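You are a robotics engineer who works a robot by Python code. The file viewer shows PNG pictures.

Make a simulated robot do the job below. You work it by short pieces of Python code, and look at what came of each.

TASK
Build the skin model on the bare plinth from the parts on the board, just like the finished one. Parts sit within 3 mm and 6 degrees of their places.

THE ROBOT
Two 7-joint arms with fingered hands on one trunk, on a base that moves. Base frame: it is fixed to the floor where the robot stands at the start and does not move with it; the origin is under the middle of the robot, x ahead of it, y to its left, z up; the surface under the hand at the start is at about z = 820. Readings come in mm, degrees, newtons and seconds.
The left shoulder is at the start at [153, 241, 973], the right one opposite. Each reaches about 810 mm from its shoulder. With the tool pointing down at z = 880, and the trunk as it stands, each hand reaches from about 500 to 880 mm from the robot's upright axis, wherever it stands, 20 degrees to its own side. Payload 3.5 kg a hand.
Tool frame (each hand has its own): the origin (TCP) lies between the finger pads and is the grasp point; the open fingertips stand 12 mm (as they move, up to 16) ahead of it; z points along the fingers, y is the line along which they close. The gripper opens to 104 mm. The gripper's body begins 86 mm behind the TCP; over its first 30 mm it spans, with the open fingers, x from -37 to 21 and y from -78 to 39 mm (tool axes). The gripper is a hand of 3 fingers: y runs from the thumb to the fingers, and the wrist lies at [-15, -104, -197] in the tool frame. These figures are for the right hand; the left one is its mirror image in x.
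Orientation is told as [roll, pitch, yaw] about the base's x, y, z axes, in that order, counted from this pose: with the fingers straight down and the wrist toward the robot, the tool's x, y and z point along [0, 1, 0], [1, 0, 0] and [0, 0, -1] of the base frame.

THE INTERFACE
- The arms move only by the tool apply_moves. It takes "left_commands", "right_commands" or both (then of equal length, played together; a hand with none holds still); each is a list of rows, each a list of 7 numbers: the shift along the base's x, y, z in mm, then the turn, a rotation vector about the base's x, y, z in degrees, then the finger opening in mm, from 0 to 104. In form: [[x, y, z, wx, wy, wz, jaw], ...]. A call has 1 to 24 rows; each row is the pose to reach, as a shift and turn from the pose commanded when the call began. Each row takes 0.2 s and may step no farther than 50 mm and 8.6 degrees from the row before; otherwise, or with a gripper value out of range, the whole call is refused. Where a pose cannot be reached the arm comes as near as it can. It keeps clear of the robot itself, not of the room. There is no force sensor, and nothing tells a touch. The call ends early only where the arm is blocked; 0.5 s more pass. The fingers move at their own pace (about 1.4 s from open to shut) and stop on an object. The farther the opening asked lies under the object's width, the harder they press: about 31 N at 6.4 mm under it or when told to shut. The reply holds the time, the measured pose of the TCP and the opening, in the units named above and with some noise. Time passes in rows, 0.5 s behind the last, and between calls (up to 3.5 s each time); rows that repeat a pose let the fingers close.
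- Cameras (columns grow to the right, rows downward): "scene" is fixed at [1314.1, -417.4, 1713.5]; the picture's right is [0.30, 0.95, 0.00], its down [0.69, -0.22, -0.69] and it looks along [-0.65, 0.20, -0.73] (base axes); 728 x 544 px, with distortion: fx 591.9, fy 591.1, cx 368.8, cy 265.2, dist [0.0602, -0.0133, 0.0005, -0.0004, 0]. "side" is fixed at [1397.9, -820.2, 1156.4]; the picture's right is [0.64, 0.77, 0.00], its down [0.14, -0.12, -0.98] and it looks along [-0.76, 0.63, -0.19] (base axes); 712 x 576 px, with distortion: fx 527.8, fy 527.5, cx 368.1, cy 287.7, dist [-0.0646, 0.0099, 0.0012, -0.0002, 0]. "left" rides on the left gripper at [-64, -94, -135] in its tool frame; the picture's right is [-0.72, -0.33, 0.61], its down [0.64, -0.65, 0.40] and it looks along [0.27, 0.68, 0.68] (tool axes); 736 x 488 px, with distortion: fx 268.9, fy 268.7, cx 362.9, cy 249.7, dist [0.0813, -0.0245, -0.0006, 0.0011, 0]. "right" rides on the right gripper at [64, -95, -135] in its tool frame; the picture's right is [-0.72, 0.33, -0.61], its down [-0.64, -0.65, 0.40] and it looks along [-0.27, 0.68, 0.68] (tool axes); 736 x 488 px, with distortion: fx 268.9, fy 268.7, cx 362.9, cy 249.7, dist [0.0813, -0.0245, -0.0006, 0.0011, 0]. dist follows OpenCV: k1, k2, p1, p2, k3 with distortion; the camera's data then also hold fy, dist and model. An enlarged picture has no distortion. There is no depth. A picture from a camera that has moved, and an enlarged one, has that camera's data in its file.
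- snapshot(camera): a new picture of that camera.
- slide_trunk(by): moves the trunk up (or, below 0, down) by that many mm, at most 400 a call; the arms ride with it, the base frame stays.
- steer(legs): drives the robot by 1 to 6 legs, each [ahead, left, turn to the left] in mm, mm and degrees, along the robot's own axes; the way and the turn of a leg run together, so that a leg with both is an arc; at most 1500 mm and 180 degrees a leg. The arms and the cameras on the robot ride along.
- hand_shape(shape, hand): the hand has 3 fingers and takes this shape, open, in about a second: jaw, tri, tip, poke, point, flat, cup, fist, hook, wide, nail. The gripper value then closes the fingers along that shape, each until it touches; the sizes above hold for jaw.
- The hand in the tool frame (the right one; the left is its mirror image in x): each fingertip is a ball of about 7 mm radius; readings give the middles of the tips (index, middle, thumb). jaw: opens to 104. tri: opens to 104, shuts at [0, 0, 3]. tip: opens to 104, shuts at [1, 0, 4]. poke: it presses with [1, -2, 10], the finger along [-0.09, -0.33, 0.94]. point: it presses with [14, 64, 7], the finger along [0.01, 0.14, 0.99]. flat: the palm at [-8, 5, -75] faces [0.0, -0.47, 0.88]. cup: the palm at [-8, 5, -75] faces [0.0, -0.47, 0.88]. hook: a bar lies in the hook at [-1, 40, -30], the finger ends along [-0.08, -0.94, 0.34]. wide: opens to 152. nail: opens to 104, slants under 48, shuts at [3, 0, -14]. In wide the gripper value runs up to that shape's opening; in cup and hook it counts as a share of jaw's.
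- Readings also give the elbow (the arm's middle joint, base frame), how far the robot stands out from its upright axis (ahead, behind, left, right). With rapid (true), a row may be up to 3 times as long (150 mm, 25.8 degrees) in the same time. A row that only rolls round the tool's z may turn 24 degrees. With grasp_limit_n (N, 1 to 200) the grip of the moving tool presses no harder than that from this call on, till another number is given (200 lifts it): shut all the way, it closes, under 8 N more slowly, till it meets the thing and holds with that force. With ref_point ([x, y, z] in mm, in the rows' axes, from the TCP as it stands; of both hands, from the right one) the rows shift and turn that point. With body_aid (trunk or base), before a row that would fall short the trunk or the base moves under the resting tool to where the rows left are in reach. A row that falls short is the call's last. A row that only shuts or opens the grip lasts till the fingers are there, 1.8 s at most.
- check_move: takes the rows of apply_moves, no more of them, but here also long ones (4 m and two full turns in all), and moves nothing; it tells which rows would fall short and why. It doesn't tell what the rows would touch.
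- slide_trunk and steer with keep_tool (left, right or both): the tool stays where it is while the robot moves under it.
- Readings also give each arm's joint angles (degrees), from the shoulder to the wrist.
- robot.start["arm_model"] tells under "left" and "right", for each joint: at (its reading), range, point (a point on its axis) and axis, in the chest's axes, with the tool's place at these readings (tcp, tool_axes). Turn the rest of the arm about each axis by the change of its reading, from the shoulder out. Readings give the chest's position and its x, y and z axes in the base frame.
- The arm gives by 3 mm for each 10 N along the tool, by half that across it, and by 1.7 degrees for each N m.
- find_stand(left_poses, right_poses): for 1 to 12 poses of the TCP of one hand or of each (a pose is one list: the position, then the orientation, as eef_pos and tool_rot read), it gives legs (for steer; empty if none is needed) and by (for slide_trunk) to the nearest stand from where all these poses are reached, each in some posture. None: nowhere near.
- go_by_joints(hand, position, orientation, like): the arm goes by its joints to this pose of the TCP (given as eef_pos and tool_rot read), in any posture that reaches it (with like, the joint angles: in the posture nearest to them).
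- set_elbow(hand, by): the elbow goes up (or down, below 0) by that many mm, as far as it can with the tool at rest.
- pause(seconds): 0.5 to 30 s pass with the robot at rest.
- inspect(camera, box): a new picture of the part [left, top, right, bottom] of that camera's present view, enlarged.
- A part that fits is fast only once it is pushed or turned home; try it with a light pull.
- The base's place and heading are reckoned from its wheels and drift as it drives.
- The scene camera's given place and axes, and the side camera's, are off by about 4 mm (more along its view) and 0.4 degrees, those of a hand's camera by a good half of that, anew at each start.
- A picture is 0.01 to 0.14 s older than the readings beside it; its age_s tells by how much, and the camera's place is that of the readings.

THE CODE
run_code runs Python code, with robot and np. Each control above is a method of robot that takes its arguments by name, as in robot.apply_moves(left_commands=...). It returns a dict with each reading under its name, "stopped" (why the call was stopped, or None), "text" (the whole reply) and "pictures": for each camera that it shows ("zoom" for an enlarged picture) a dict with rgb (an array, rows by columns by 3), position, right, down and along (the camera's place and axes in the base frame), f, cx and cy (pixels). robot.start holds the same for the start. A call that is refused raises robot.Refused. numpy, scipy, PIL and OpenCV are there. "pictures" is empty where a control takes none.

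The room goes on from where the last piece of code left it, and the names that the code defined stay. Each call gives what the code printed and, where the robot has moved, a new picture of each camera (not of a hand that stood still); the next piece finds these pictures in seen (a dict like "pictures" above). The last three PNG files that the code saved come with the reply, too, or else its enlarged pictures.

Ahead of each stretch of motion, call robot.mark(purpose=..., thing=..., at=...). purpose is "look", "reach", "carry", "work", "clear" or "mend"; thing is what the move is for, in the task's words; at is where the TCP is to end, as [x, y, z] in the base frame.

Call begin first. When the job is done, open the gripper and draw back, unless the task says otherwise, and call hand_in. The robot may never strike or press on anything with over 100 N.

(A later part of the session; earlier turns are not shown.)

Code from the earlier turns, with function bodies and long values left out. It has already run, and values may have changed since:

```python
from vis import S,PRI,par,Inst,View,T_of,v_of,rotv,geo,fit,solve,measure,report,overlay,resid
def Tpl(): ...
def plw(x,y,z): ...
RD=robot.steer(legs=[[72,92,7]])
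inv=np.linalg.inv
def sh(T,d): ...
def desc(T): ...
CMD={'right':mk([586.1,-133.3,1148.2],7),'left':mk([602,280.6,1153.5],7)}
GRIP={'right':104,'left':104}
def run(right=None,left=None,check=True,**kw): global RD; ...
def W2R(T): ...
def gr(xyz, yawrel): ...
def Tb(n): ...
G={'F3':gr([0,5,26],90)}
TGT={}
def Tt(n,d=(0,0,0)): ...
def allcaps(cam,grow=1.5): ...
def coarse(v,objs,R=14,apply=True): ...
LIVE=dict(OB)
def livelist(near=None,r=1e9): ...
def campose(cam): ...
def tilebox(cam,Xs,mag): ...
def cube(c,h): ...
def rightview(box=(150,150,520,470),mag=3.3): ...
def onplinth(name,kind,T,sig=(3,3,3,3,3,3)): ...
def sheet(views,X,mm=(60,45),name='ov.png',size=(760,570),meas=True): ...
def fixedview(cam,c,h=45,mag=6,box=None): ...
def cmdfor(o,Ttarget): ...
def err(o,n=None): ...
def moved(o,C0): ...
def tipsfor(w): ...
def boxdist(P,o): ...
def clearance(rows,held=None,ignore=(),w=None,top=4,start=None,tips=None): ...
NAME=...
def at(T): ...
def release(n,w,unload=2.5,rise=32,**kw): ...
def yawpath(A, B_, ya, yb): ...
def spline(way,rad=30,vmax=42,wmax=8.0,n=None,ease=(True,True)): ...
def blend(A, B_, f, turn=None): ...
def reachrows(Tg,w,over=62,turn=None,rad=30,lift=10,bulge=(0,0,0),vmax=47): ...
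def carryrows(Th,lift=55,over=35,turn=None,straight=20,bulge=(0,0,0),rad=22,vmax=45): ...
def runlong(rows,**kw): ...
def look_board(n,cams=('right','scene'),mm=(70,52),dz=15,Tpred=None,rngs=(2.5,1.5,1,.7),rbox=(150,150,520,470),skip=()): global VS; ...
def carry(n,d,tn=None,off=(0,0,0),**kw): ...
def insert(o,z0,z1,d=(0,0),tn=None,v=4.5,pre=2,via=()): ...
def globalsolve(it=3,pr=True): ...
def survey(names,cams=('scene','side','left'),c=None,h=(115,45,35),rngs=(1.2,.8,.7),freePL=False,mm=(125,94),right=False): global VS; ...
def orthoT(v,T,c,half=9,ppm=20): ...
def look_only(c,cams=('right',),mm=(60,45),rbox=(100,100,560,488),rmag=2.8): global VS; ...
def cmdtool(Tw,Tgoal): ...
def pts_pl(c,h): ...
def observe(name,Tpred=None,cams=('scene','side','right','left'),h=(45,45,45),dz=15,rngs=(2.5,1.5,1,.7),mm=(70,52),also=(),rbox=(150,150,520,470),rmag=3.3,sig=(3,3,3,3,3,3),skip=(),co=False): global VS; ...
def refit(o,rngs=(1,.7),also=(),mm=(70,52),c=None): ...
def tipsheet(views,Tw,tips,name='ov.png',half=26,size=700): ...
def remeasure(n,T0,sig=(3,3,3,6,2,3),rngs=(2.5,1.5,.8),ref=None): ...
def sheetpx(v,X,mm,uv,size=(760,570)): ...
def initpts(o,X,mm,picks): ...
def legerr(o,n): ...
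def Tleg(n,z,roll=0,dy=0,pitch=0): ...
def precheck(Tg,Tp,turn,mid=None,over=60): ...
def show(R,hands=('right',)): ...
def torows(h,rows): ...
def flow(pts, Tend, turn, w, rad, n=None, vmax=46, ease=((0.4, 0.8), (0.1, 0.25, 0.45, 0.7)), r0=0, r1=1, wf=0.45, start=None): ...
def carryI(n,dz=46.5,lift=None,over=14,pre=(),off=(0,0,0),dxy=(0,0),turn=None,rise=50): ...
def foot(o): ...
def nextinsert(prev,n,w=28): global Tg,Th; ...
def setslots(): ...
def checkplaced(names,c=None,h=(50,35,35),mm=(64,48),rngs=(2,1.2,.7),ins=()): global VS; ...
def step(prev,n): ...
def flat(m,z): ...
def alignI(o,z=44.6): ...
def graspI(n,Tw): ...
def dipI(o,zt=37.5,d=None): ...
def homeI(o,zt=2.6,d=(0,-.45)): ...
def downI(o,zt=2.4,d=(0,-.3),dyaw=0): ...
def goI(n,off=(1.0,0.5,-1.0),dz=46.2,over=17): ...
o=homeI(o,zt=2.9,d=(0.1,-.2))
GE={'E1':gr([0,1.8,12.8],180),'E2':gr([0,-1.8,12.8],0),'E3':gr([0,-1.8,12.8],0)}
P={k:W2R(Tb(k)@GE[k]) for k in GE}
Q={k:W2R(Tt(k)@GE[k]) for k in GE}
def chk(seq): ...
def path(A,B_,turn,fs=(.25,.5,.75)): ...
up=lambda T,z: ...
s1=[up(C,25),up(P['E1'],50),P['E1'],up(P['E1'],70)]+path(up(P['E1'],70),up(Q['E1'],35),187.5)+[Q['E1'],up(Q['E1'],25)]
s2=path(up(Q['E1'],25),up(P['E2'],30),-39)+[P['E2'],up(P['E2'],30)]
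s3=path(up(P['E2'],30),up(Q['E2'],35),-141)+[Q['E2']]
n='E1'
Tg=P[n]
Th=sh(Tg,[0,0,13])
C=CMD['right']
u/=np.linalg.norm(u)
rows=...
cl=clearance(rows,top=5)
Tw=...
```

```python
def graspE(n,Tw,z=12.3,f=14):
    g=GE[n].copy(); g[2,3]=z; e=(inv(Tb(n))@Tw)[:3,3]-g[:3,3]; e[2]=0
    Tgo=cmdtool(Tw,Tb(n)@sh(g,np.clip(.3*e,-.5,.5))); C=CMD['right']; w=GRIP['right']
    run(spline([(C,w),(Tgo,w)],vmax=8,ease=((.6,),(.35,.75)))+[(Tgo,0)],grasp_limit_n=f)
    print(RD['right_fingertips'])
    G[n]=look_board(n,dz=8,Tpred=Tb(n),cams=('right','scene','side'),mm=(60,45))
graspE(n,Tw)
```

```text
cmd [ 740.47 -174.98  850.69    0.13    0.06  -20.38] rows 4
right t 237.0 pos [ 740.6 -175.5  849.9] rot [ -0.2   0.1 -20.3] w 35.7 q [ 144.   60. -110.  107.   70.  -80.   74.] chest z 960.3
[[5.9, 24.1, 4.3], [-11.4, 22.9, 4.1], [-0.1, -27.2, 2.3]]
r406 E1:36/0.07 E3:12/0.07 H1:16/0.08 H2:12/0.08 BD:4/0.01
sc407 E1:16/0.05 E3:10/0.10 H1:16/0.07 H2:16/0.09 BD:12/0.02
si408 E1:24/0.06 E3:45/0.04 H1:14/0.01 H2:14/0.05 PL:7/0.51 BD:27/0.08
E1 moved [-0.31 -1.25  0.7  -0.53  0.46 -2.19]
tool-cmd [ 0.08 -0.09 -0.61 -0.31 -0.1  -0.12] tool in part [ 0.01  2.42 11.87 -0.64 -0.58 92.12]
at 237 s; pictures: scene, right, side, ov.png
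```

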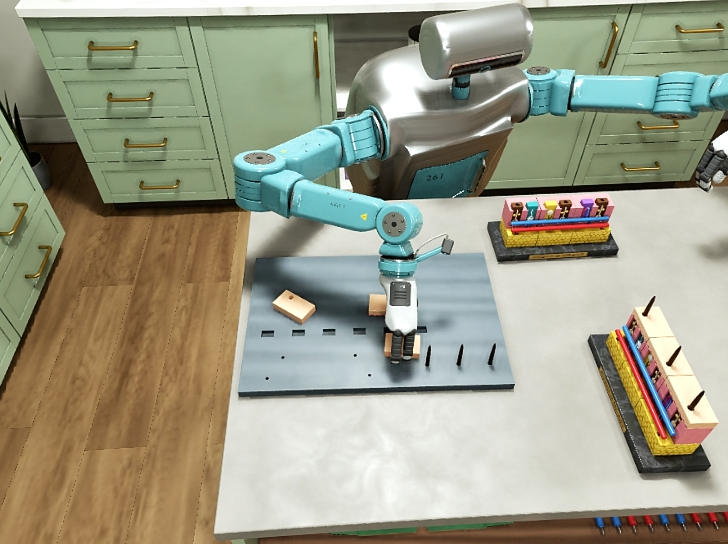

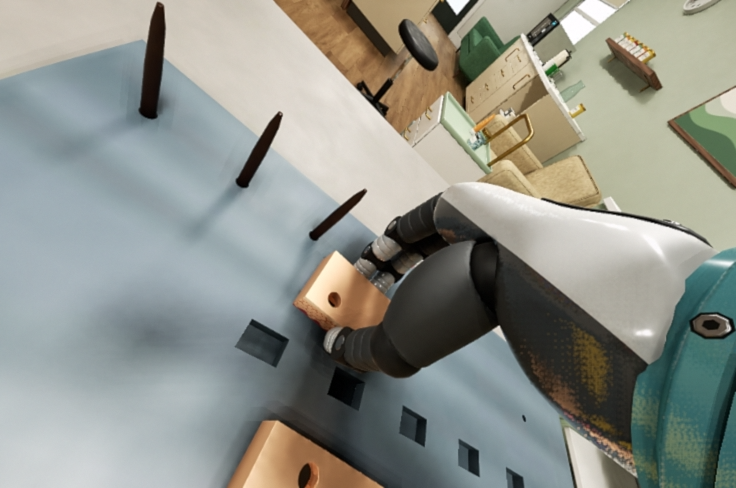

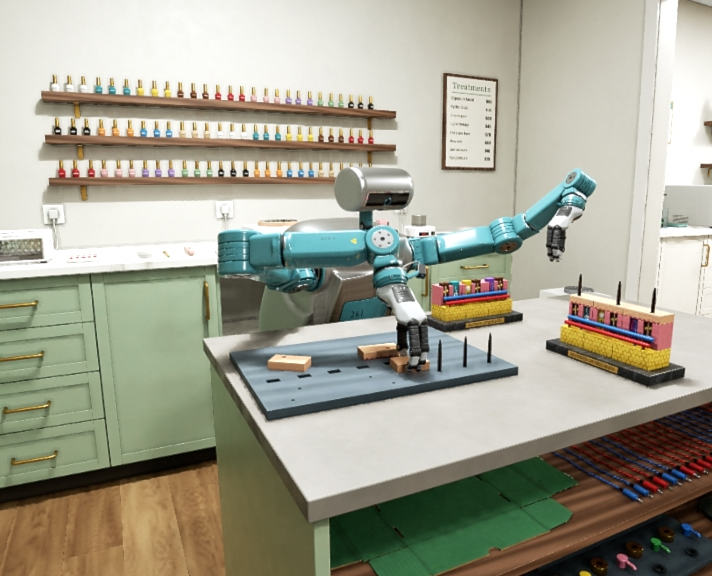

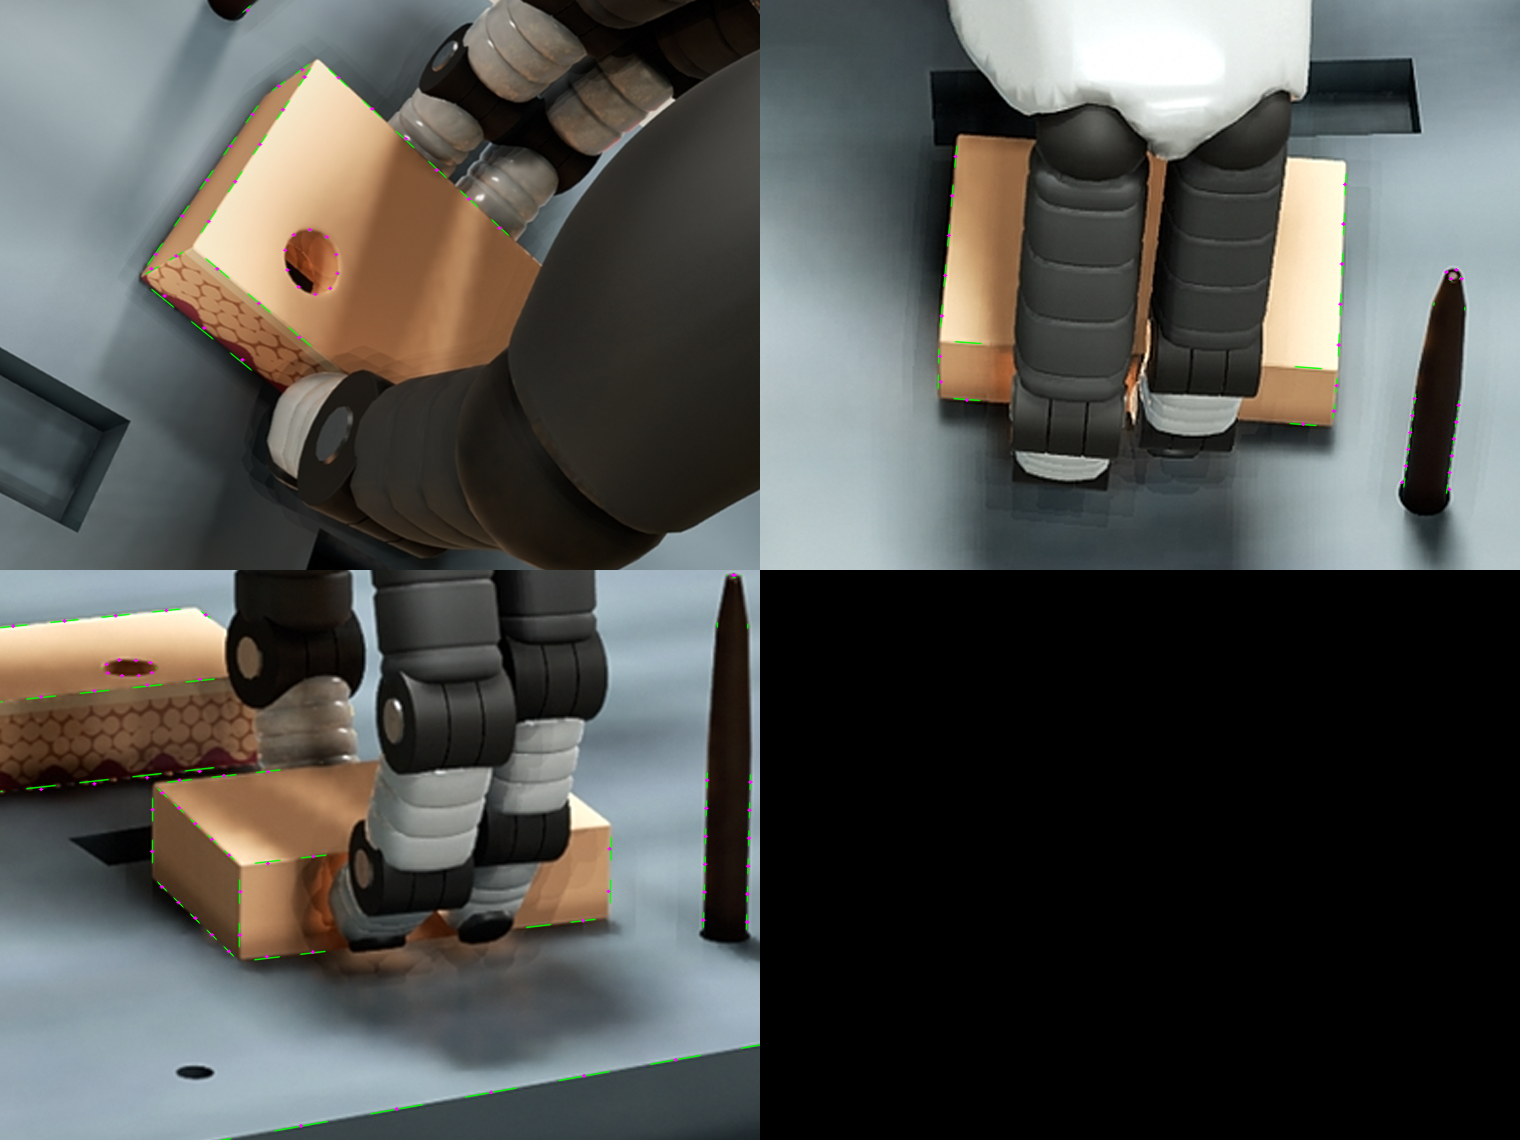

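```python
INS={'1':('Ic','It'),'2':('Iy','Ib'),'3':('Ip','Ia')}
EY={}
def setE():
    for i,(a,b) in INS.items():
        pa,pb=[(inv(Tpl())@LIVE[m].T())[:3,3] for m in (a,b)]; d=inv(Tpl())@LIVE['D'+i].T(); m=(pa+pb)/2
        TGT['E'+i]=np.array([m[0],m[1]+9.5,81.85]); EY['E'+i]=np.degrees(np.arctan2(*(pb-pa)[1::-1]))
        print('E'+i,TGT['E'+i],'yaw',round(EY['E'+i],2),'gap',round(pb[0]-pa[0],2),'dermis',v_of(d)[[0,1,5]])
checkplaced(['D1','D2','D3'],ins=['Ic','It','Iy','Ib','Ip','Ia'],c=plw(0,0,75),h=(115,35,30),mm=(120,70)); setslots(); setE()
def carryE(n,turn,dz=12,dxy=(0,0),off=(0,0,0),rise=60,over=16,r0=1,r1=0,far=None):
    Th=sh(W2R(Tt(n,(dxy[0],dxy[1],dz))@G[n]),-np.array(off,float)); C=CMD['right']
    A=C[:3,3]+[0,0,rise]; top=Th[:3,3]+[0,0,over]; u=top-A; u[2]=0; L=np.linalg.norm(u); u/=L
    B_=A+u*L*.55; B_[2]=top[2]+2
    rows=flow([A,B_,top],Th,turn,0,rad=[rise*.5,80,over*.9],ease=((.35,.7),(.15,.35,.65)),r0=r0,r1=r1)
    cl=clearance(rows,held=(n,G[n]),w=RD['right_grip_width'],tips=RD['right_fingertips'],top=6)
    robot.mark(purpose='carry',thing=NAME[n],at=at(W2R(Tt(n)@G[n])))
    return rows,cl
Tq=W2R(Tt(n)@G[n]); turn=desc(Tq)[5]-desc(CMD['right'])[5]; print(turn)
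rows,cl=carryE(n,turn,off=(0,0,0.3),r0=0); print(len(rows))
for T,j in rows: print(desc(T))
```

```text
sc418 F1:38/0.15 F2:16/0.21 F3:24/0.17 D1:53/0.10 D2:32/0.03 D3:36/0.06 Ip:19/0.07 Ia:29/0.08 Iy:19/0.12 Ib:29/0.07 Ic:29/0.07 It:20/0.23 Vb:52/0.07 Vr:50/0.03 PL:6/0.01
si419 F1:46/0.37 F2:16/0.50 F3:30/0.31 D1:50/0.12 D2:25/0.15 D3:27/0.14 Ip:23/0.11 Ia:21/0.29 Iy:24/0.20 Ib:21/0.25 Ic:30/0.18 It:23/0.17 Vb:51/0.25 Vr:52/0.12 PL:22/0.37 BD:2/0.23
l420 F1:13/0.08 F2:9/0.15 F3:34/0.11 D1:31/0.03 D2:25/0.04 D3:47/0.03 Ip:19/0.18 Ia:30/0.09 Iy:19/0.21 Ib:29/0.13 Ic:29/0.07 It:18/0.19 Vb:1/0.01 Vr:5/0.04 PL:36/0.02 BD:26/0.04
Ic [ 0.1  -0.25 -0.57  0.9   0.2  -0.23]
It [ 0.5  -0.23 -0.53  1.58 -0.02 -0.24]
Iy [ 0.43 -0.01 -0.54  1.7  -0.04  1.43]
Ib [ 0.42  0.44 -0.61  0.75  0.26  1.38]
Ip [ 0.3  -0.4  -0.55  2.04  0.07  0.59]
Ia [ 0.05 -0.08 -0.57  1.08  0.12  0.81]
D1 [-0.47  0.54 -0.17 -0.23 -0.02 -0.32]
D2 [ 0.29  0.6  -0.28 -0.12  0.01  0.62]
D3 [ 0.1   0.14 -0.26 -0.34  0.17  0.24]
E1 [-74.71  10.14  81.85] yaw -0.25 gap 30.39 dermis [-74.9   10.32  -0.32]
E2 [-7.09 10.23 81.85] yaw 1.56 gap 29.98 dermis [-7.59 10.07  0.62]
E3 [66.84 10.22 81.85] yaw 0.83 gap 29.75 dermis [66.48 10.34  0.24]
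189.6853977217541
clearance [('hand-BD', 4.2, 1), ('part-It', 5.8, 24), ('part-Ic', 5.9, 24), ('hand-It', 8.6, 24), ('hand-Ic', 9.3, 24), ('part-Iy', 11.6, 24)]
24
[ 740.47 -174.98  858.26    0.11    0.04  -15.09]
[ 740.47 -174.98  873.4     0.07    0.02   -6.95]
[ 739.4  -173.31  894.83    0.04   -0.01    1.19]
[ 732.65 -162.7   911.91    0.01   -0.04    9.33]
[ 721.89 -145.8   919.68   -0.02   -0.06   17.47]
[ 710.65 -128.14  925.12   -0.05   -0.09   25.61]
[ 699.41 -110.49  930.56   -0.09   -0.12   33.75]
[688.17 -92.83 936.    -0.12  -0.15  41.89]
[676.93 -75.18 941.44  -0.15  -0.17  50.04]
[665.69 -57.52 946.88  -0.18  -0.2   58.18]
[654.38 -39.77 951.86  -0.21  -0.23  66.32]
[642.99 -21.88 956.09  -0.25  -0.26  74.46]
[631.53  -3.87 959.54  -0.28  -0.28  82.6 ]
[620.01  14.23 962.21  -0.31  -0.31  90.74]
[608.44  32.4  964.1   -0.34  -0.34  98.88]
[596.84  50.62 965.21  -0.38  -0.36 107.02]
[585.23  68.85 965.54  -0.41  -0.39 115.16]
[573.61  87.1  965.32  -0.44  -0.42 123.3 ]
[562.   105.34 965.07  -0.47  -0.45 131.45]
[550.39 123.58 964.82  -0.5   -0.47 139.59]
[538.77 141.82 964.58  -0.54  -0.5  147.73]
[532.24 152.07 958.88  -0.57  -0.53 155.87]
[531.16 153.77 951.66  -0.6   -0.55 164.01]
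[531.14 153.82 948.41  -0.62  -0.57 169.3 ]
at 237 s; pictures: ov1.png
```

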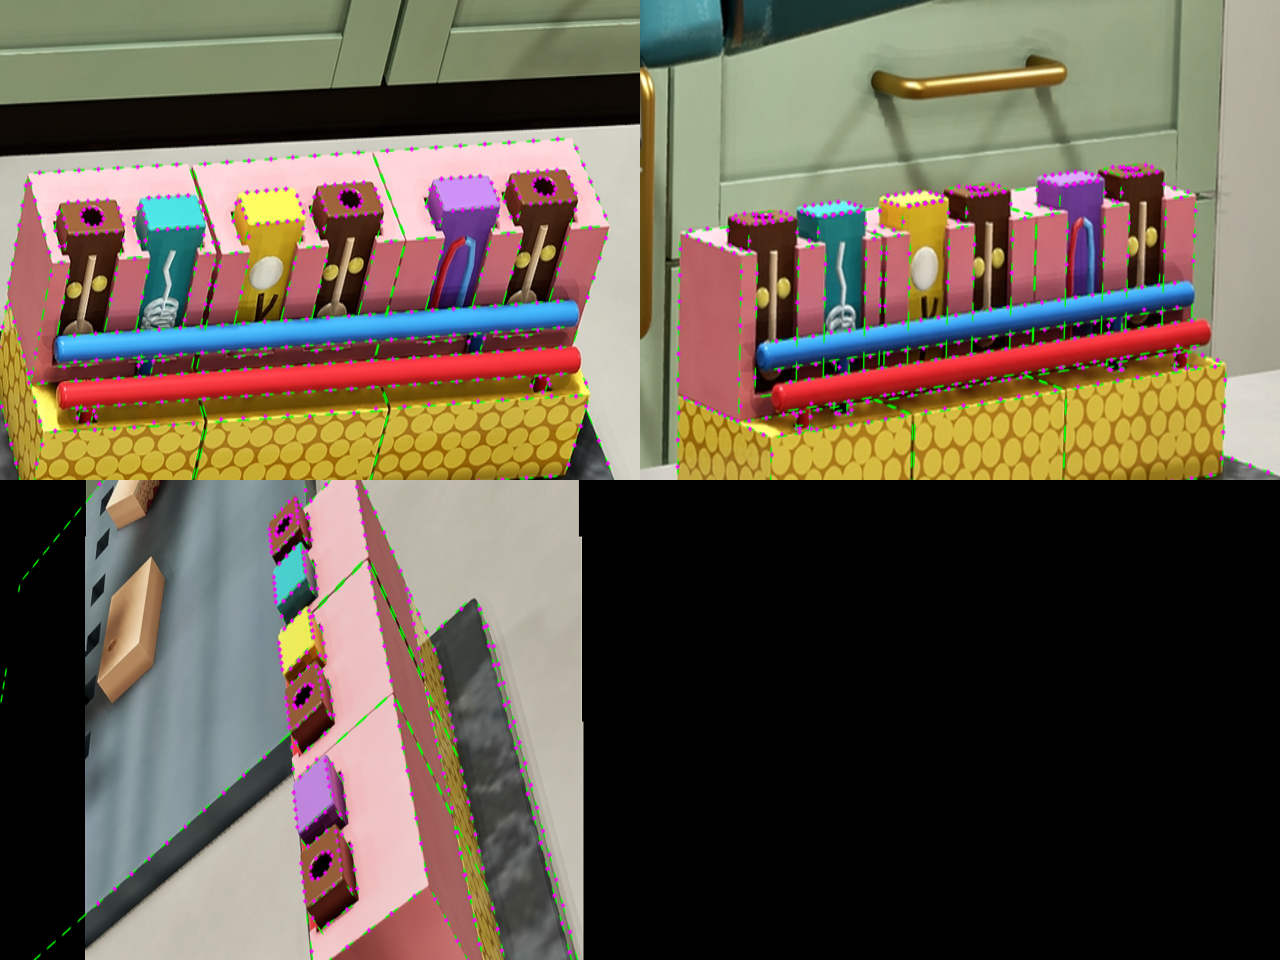

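```python
run(rows)
o=observe(n,Tpred=Tt(n,(0,0,12)),dz=0,h=(50,40,35),rngs=(3,2,1.2,.7),mm=(64,48))
```

```text
cmd [531.14 153.82 948.41  -0.62  -0.57 169.3 ] rows 24
right t 242.2 pos [531.9 154.5 948.3] rot [ -0.7  -0.8 169.2] w 32.5 q [ 129.    7.  -77.   71.  141. -107.  -82.] chest z 966.2
sc422 F1:28/0.14 F2:8/0.30 F3:4/0.33 D1:43/0.10 D2:28/0.04 D3:10/0.04 E1:38/0.07 Ip:9/0.16 Iy:18/0.10 Ib:29/0.10 Ic:2/0.26 It:2/0.36 Vb:40/0.06 Vr:37/0.05 PL:9/0.81
si423 F1:46/0.34 F2:16/0.42 F3:19/0.30 D1:49/0.11 D2:25/0.13 D3:23/0.10 E1:36/0.13 Ip:24/0.16 Ia:24/0.31 Iy:21/0.15 Ib:21/0.25 Ic:18/0.27 It:14/0.34 Vb:51/0.27 Vr:49/0.11 PL:12/0.27
r424 F1:33/0.14 F2:16/0.06 F3:6/0.16 D1:30/0.05 D2:7/0.06 D3:24/0.15 E1:32/0.06 Ip:28/0.16 Ia:37/0.11 Ib:17/0.07 It:2/0.21 Vb:52/0.18 Vr:39/0.15 PL:43/0.09 BD:1/0.06
l425 F1:13/0.09 F2:5/0.21 D1:19/0.03 D2:24/0.05 D3:5/0.02 E1:41/0.06 Ip:11/0.22 Iy:19/0.17 Ib:29/0.11 It:2/0.13 Vr:1/0.18 PL:21/0.02 BD:21/0.04
E1 err [ 1.85  0.33 10.65  0.14 -0.02  1.44] sd [0.04 0.04 0.03 0.09 0.06 0.06]
tool-cmd [-0.26  1.17 -0.52  0.14 -0.22 -0.17] tool in part [-0.68  2.65 12.39 -0.47 -0.66 90.5 ]
at 242 s; pictures: scene, right, side, ov.png
```

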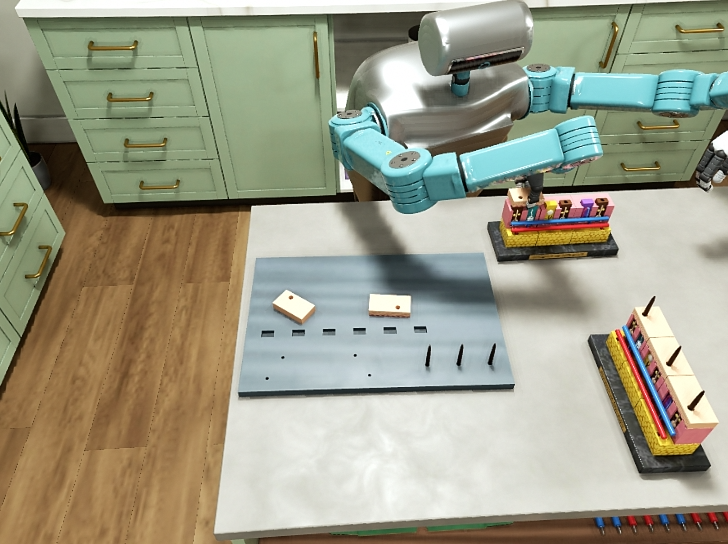

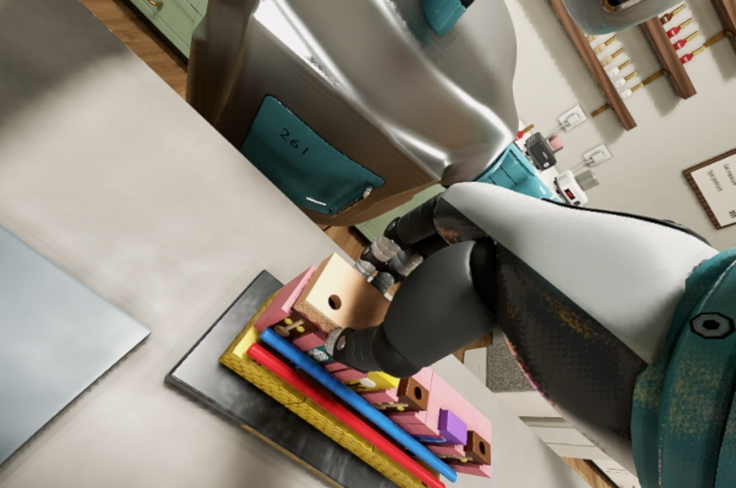

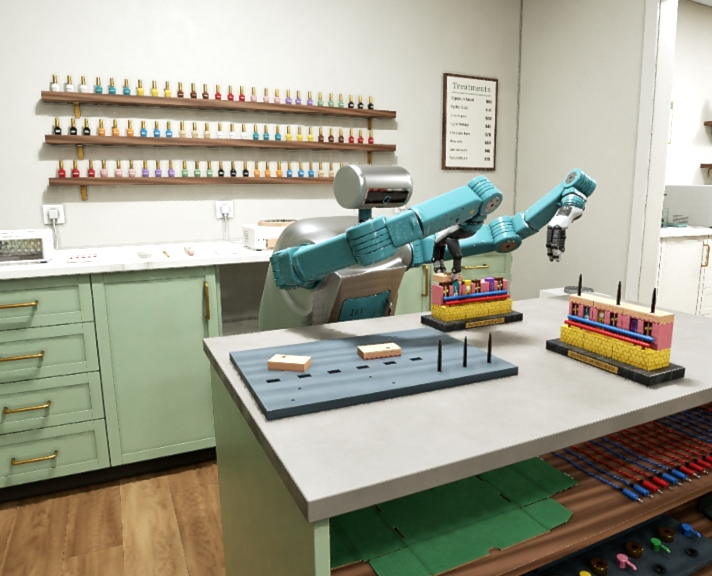

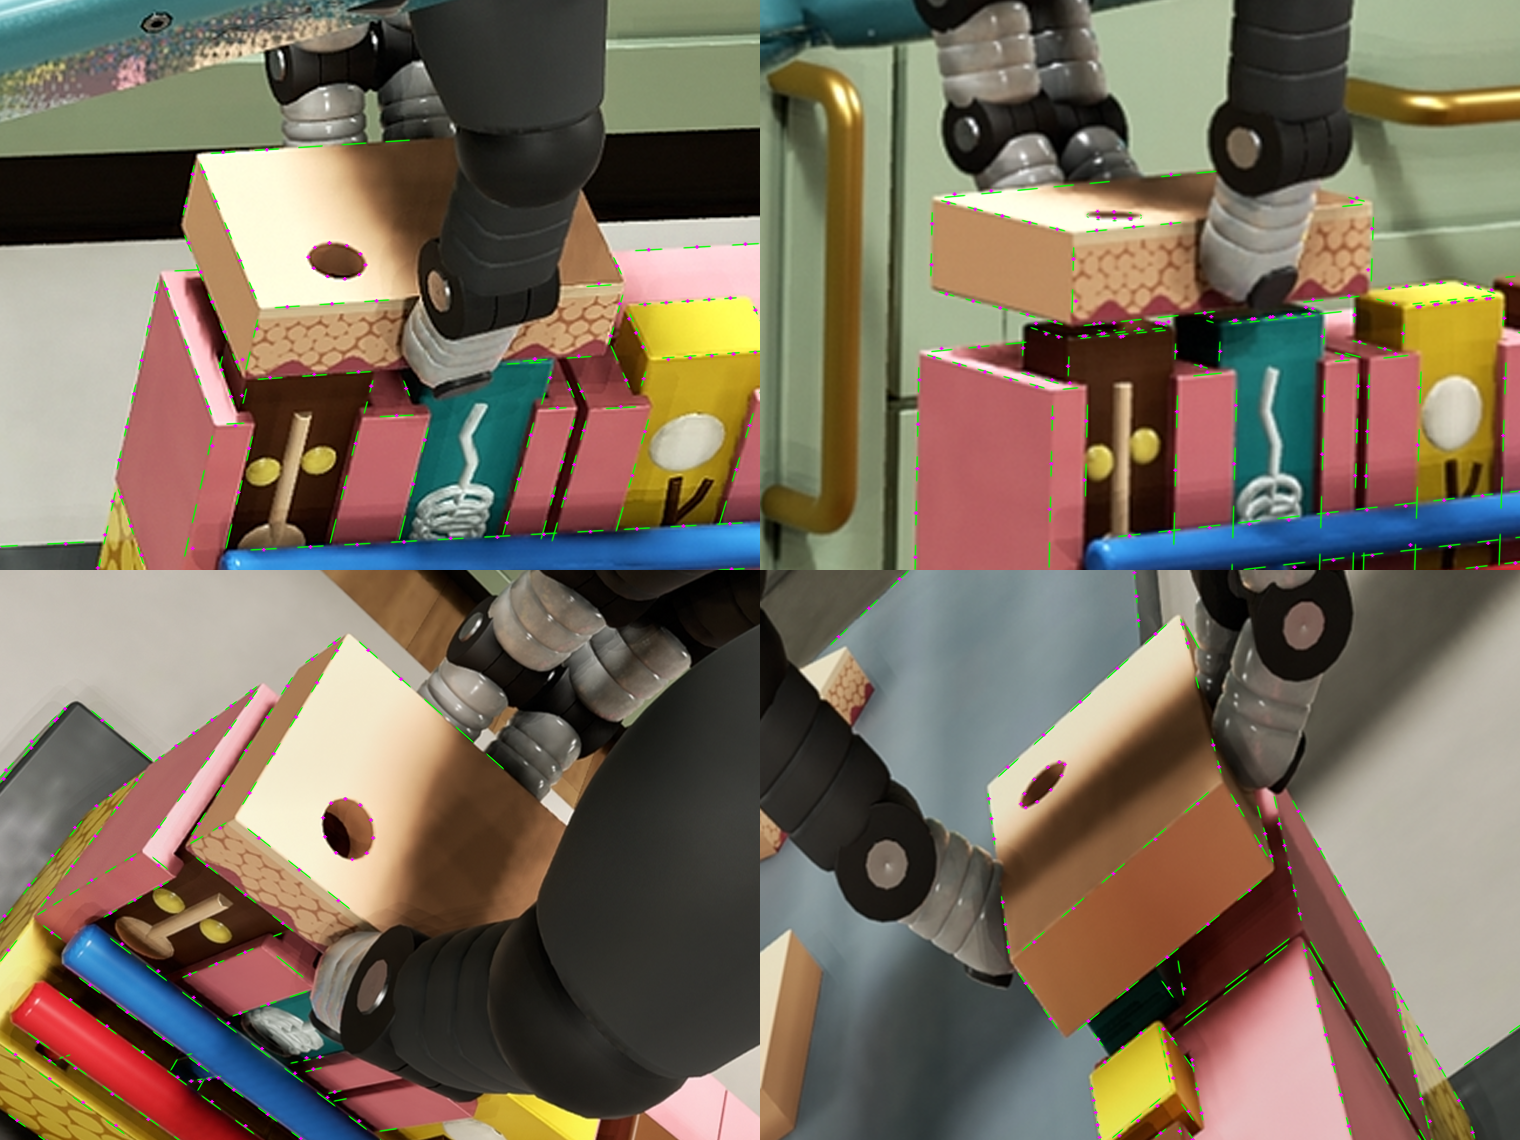

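```python
def dipE(o,d=(0,0),dyaw=0,z0=9.8,zt=4.6):
    n=o.name; C0=CMD['right'].copy(); R_=T_of([0,0,0,0,0,dyaw]); Ta=cmdfor(o,Tt(n,(d[0],d[1],z0))@R_); Tz=cmdfor(o,Tt(n,(d[0],d[1],zt))@R_)
    run([(Ta,0),(blend(Ta,Tz,.2),0),(blend(Ta,Tz,.58),0),(Tz,0)])
    return observe(n,Tpred=moved(o,C0),dz=0,h=(50,40,35),rngs=(3,2,1.2,.7),mm=(64,48),also=('D'+n[1],))
o=dipE(o,(0.3,0.05),-0.2)
```

```text
cmd [531.   152.33 942.36  -0.59  -0.43 167.66] rows 4
right t 243.2 pos [533.1 153.6 942.9] rot [ -0.5  -0.4 167.7] w 32.6 q [ 128.    8.  -77.   73.  140. -106.  -81.] chest z 966.2
sc427 F1:34/0.13 F2:16/0.22 F3:5/0.08 D1:33/0.08 D2:28/0.04 D3:10/0.03 E1:39/0.05 Ip:8/0.22 Iy:19/0.07 Ib:29/0.07 Vb:38/0.06 Vr:37/0.05 PL:9/0.80
si428 F1:46/0.36 F2:16/0.44 F3:20/0.36 D1:48/0.14 D2:24/0.16 D3:23/0.14 E1:36/0.12 Ip:24/0.16 Ia:24/0.29 Iy:21/0.16 Ib:21/0.24 Vb:50/0.27 Vr:49/0.11 PL:17/0.26 BD:3/0.16
r429 F1:33/0.14 F2:16/0.05 F3:8/0.13 D1:22/0.04 D2:4/0.24 D3:25/0.13 E1:33/0.07 Ip:27/0.17 Ia:37/0.09 Ib:12/0.17 Vb:51/0.16 Vr:41/0.15 PL:44/0.07 BD:1/0.38
l430 F1:13/0.08 F2:6/0.18 D1:15/0.02 D2:25/0.04 D3:7/0.01 E1:39/0.07 Ip:14/0.23 Iy:19/0.18 Ib:29/0.12 Vr:1/0.15 PL:22/0.02 BD:21/0.06
E1 err [-0.69 -0.69  4.25 -0.44  0.02  0.05] sd [0.04 0.04 0.03 0.09 0.06 0.06]
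   D1 err [-0.52  0.52 -0.05 -0.26  0.18 -0.35]
tool-cmd [ 0.13  0.11 -1.03  0.19  0.14 -0.  ] tool in part [-0.64  2.72 12.26 -0.45 -0.74 90.42]
at 243 s; pictures: scene, right, side, ov.png
```

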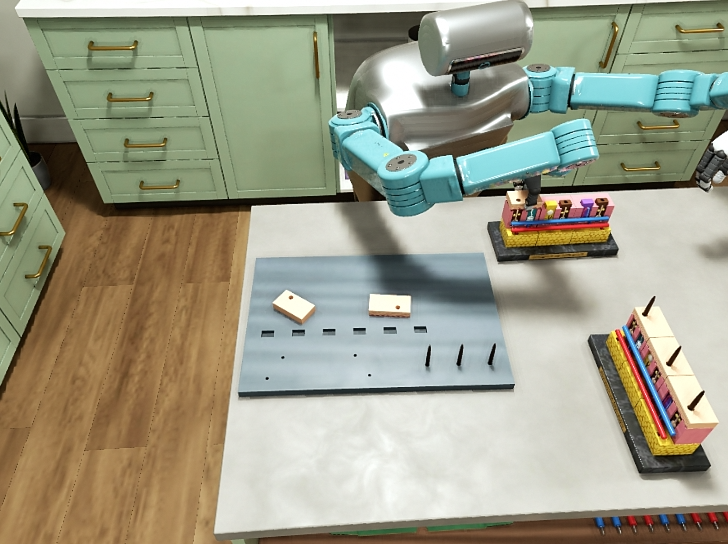

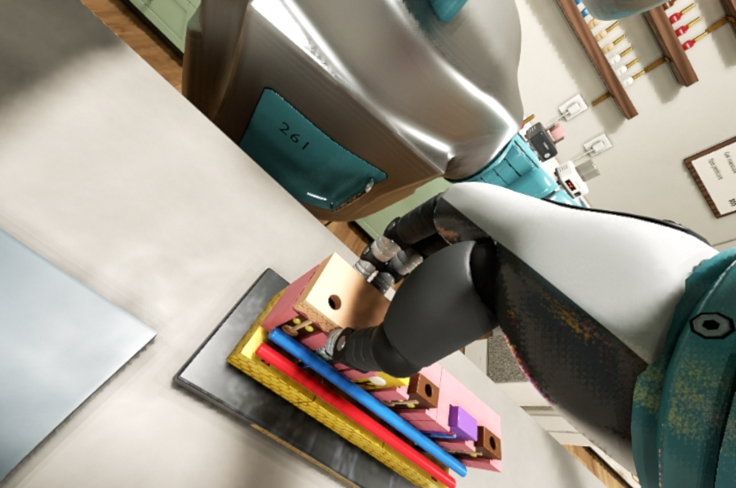

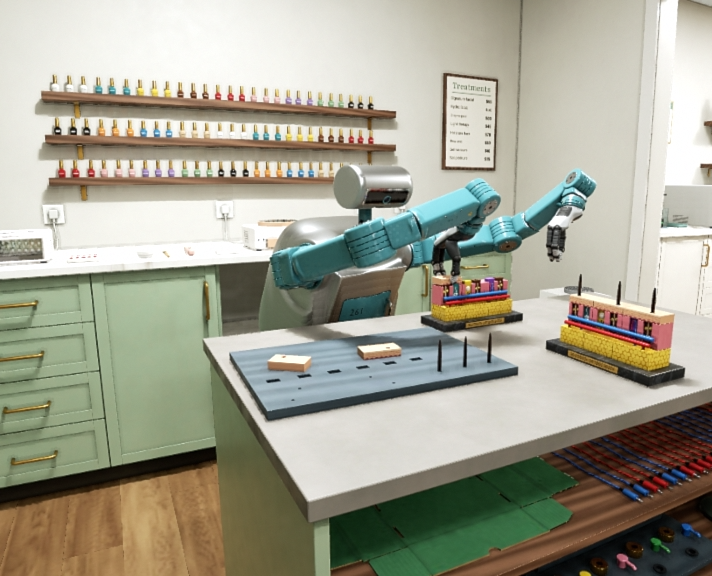

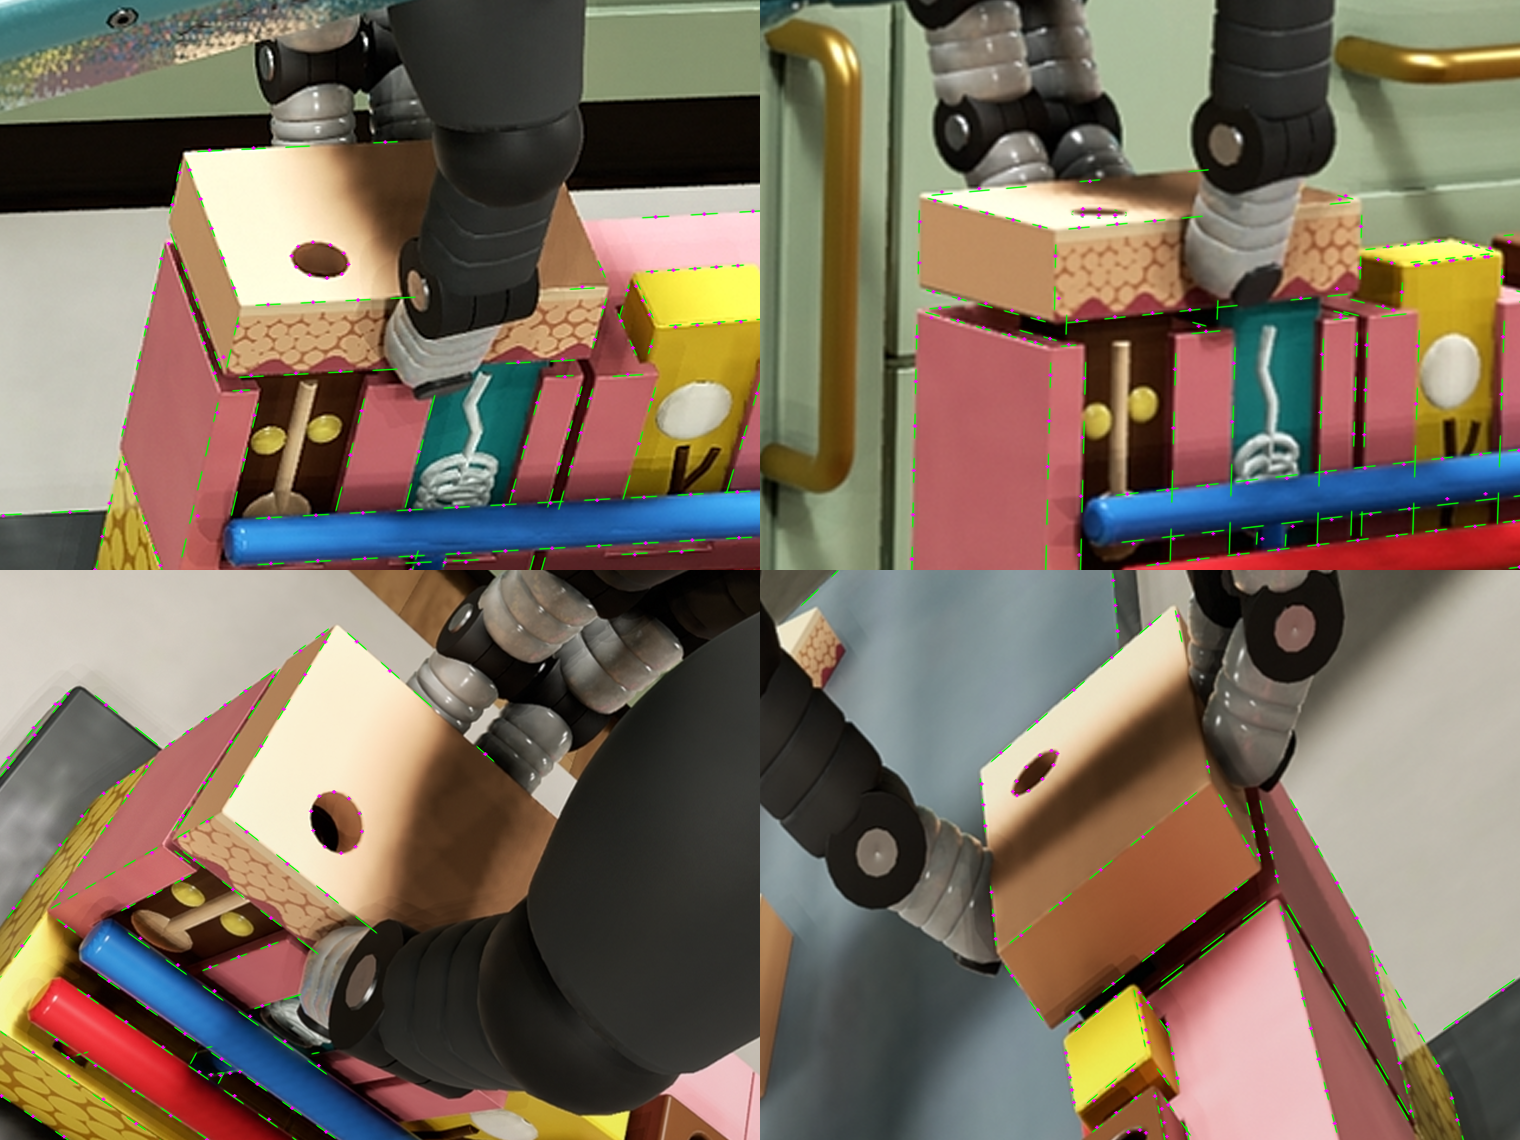

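```python
def homeE(o,d=(0,0),dyaw=0,zt=-1.0):
    n=o.name; C0=CMD['right'].copy(); Tz=cmdfor(o,Tt(n,(d[0],d[1],zt))@T_of([0,0,0,0,0,dyaw])); Ta=Tz.copy(); Ta[2,3]=C0[2,3]*.6+Tz[2,3]*.4; Tb_=Tz.copy(); Tb_[2,3]=C0[2,3]*.2+Tz[2,3]*.8
    run([(Ta,0),(Tb_,0),(Tz,0)])
    return observe(n,Tpred=Tt(n),dz=0,h=(50,40,35),rngs=(2,1.2,.7),mm=(64,48),also=('D'+n[1],))
o=homeE(o,(-.25,-.25),0)
```

```text
cmd [530.77 152.83 937.13  -0.62  -0.87 167.61] rows 3
right t 244.1 pos [533.5 153.8 937.2] rot [ -0.6  -0.8 167.6] w 32.8 q [ 128.    8.  -77.   73.  140. -105.  -81.] chest z 966.2
sc432 F1:41/0.13 F2:16/0.18 F3:5/0.06 D1:33/0.12 D2:28/0.05 D3:10/0.04 E1:37/0.07 Ip:8/0.17 Iy:19/0.09 Ib:29/0.10 Vb:38/0.05 Vr:37/0.05 PL:10/0.80
si433 F1:46/0.37 F2:16/0.45 F3:20/0.37 D1:41/0.17 D2:24/0.18 D3:23/0.14 E1:37/0.15 Ip:24/0.17 Ia:24/0.33 Iy:21/0.17 Ib:21/0.23 Vb:50/0.25 Vr:49/0.09 PL:20/0.29 BD:7/0.25
r434 F1:33/0.14 F2:16/0.05 F3:7/0.08 D1:25/0.06 D2:4/0.26 D3:24/0.12 E1:33/0.07 Ip:28/0.18 Ia:36/0.13 Ib:17/0.08 Vb:46/0.14 Vr:40/0.15 PL:43/0.06 BD:1/0.39
l435 F1:15/0.10 F2:6/0.19 D1:14/0.06 D2:26/0.05 D3:8/0.01 E1:35/0.07 Ip:15/0.14 Iy:19/0.23 Ib:29/0.12 Vr:1/0.16 PL:23/0.04 BD:20/0.06
E1 err [-0.21 -0.52  0.15 -0.07  0.06 -0.05] sd [0.04 0.04 0.03 0.09 0.06 0.06]
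   D1 err [-0.46  0.58  0.18  0.35 -0.25 -0.47]
tool-cmd [0.36 0.13 0.06 0.16 0.1  0.04] tool in part [-0.62  2.74 12.2  -0.53 -0.86 90.52]
at 244 s; pictures: scene, right, side, ov.png
```

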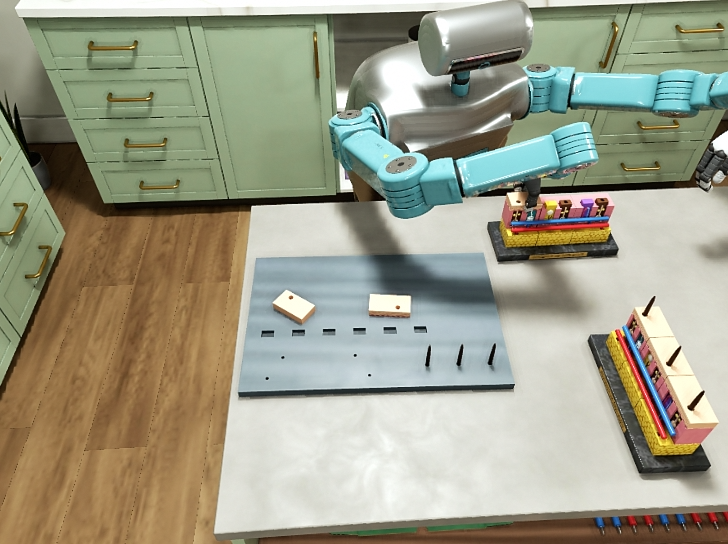

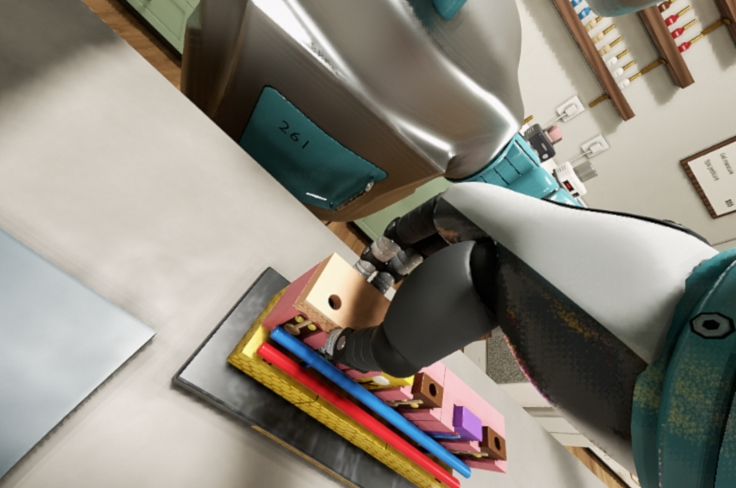

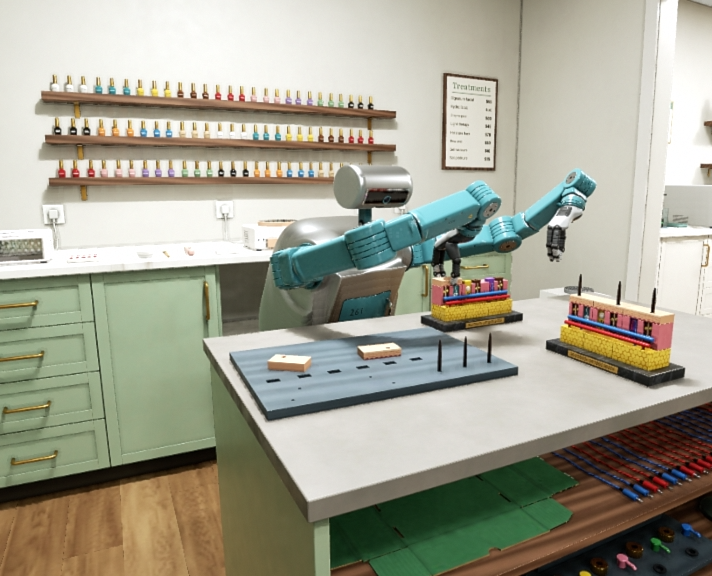

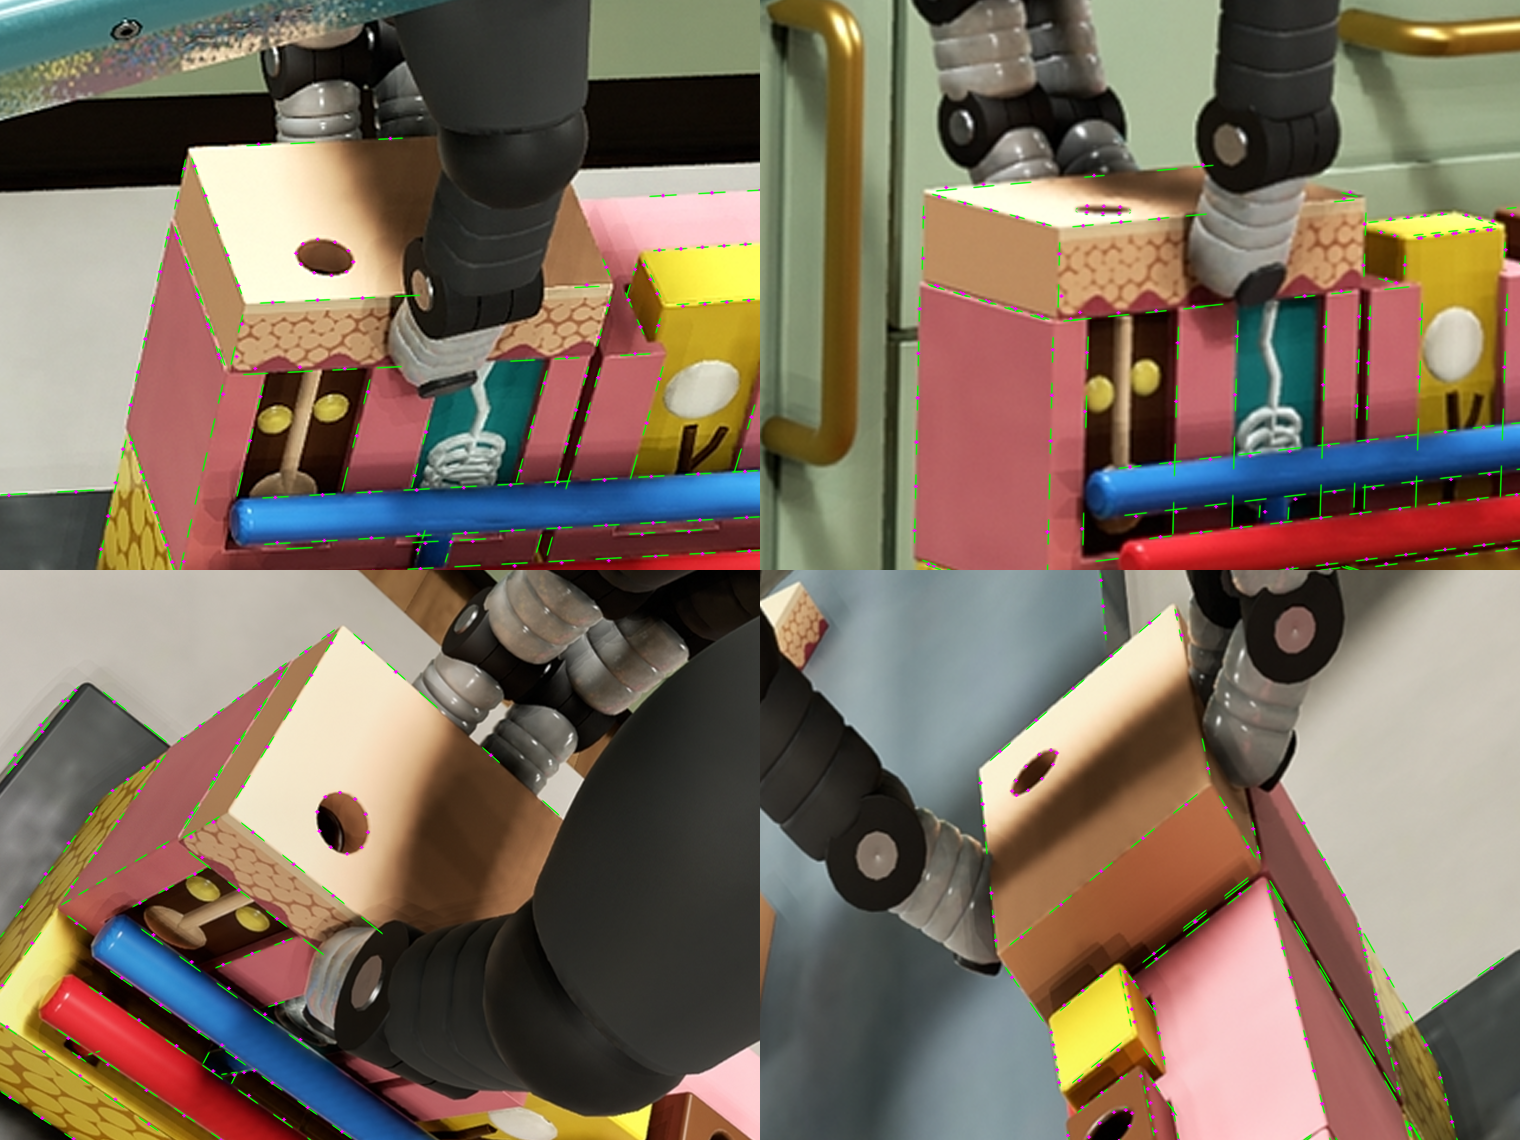

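```python
n='E2'; Tg=P[n]; Th=sh(Tg,[0,0,13]); C=CMD['right'].copy(); g0=GRIP['right']
CMD['right']=sh(C,[0,0,22]); GRIP['right']=54; C1=CMD['right']; u=Th[:3,3]-C1[:3,3]; u[2]=0; u/=np.linalg.norm(u)
rows=flow([C1[:3,3]+u*25+[0,0,8],C1[:3,3]+u*150+[0,0,-5],Th[:3,3]+[0,0,26]-u*10],Th,None,56,rad=[20,60,30],r1=1,vmax=48,ease=((.5,.85),(.12,.3,.6)))
cl=clearance(rows,top=5); CMD['right']=C; GRIP['right']=g0
seq=[C1]+[r[0] for r in rows]+[Tg,up(Tg,25)]+path(up(Tg,40),up(Q[n],35),-141)+[Q[n]]
print(len(seq)); chk(seq)
for T,j in rows: print(desc(T))
```

```text
clearance [('hand-E2', 7.3, 14), ('hand-E1', 12.7, 2), ('hand-BD', 14.6, 14), ('hand-Ic', 23.3, 1), ('hand-It', 25.9, 1)]
22
every row is in reach
[533.48 131.08 964.69  -0.57  -0.84 165.53]
[538.22  93.   963.46  -0.5   -0.78 162.33]
[543.78  48.29 958.69  -0.43  -0.72 159.12]
[549.33   3.72 952.76  -0.37  -0.66 155.92]
[554.85 -40.64 945.35  -0.31  -0.6  152.72]
[560.35 -84.79 936.81  -0.25  -0.53 149.52]
[ 565.85 -128.93  928.19   -0.2    -0.46  146.32]
[ 571.34 -173.07  919.58   -0.15   -0.38  143.13]
[ 576.84 -217.21  910.96   -0.11   -0.31  139.93]
[ 582.33 -261.35  902.35   -0.07   -0.23  136.73]
[ 587.82 -305.42  893.42   -0.03   -0.15  133.53]
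[ 590.67 -328.36  879.77   -0.     -0.06  130.33]
[ 591.59 -335.69  868.43    0.02   -0.01  128.25]
[ 591.84 -337.7   863.38    0.02   -0.01  128.25]
at 244 s; pictures: scene, side
```

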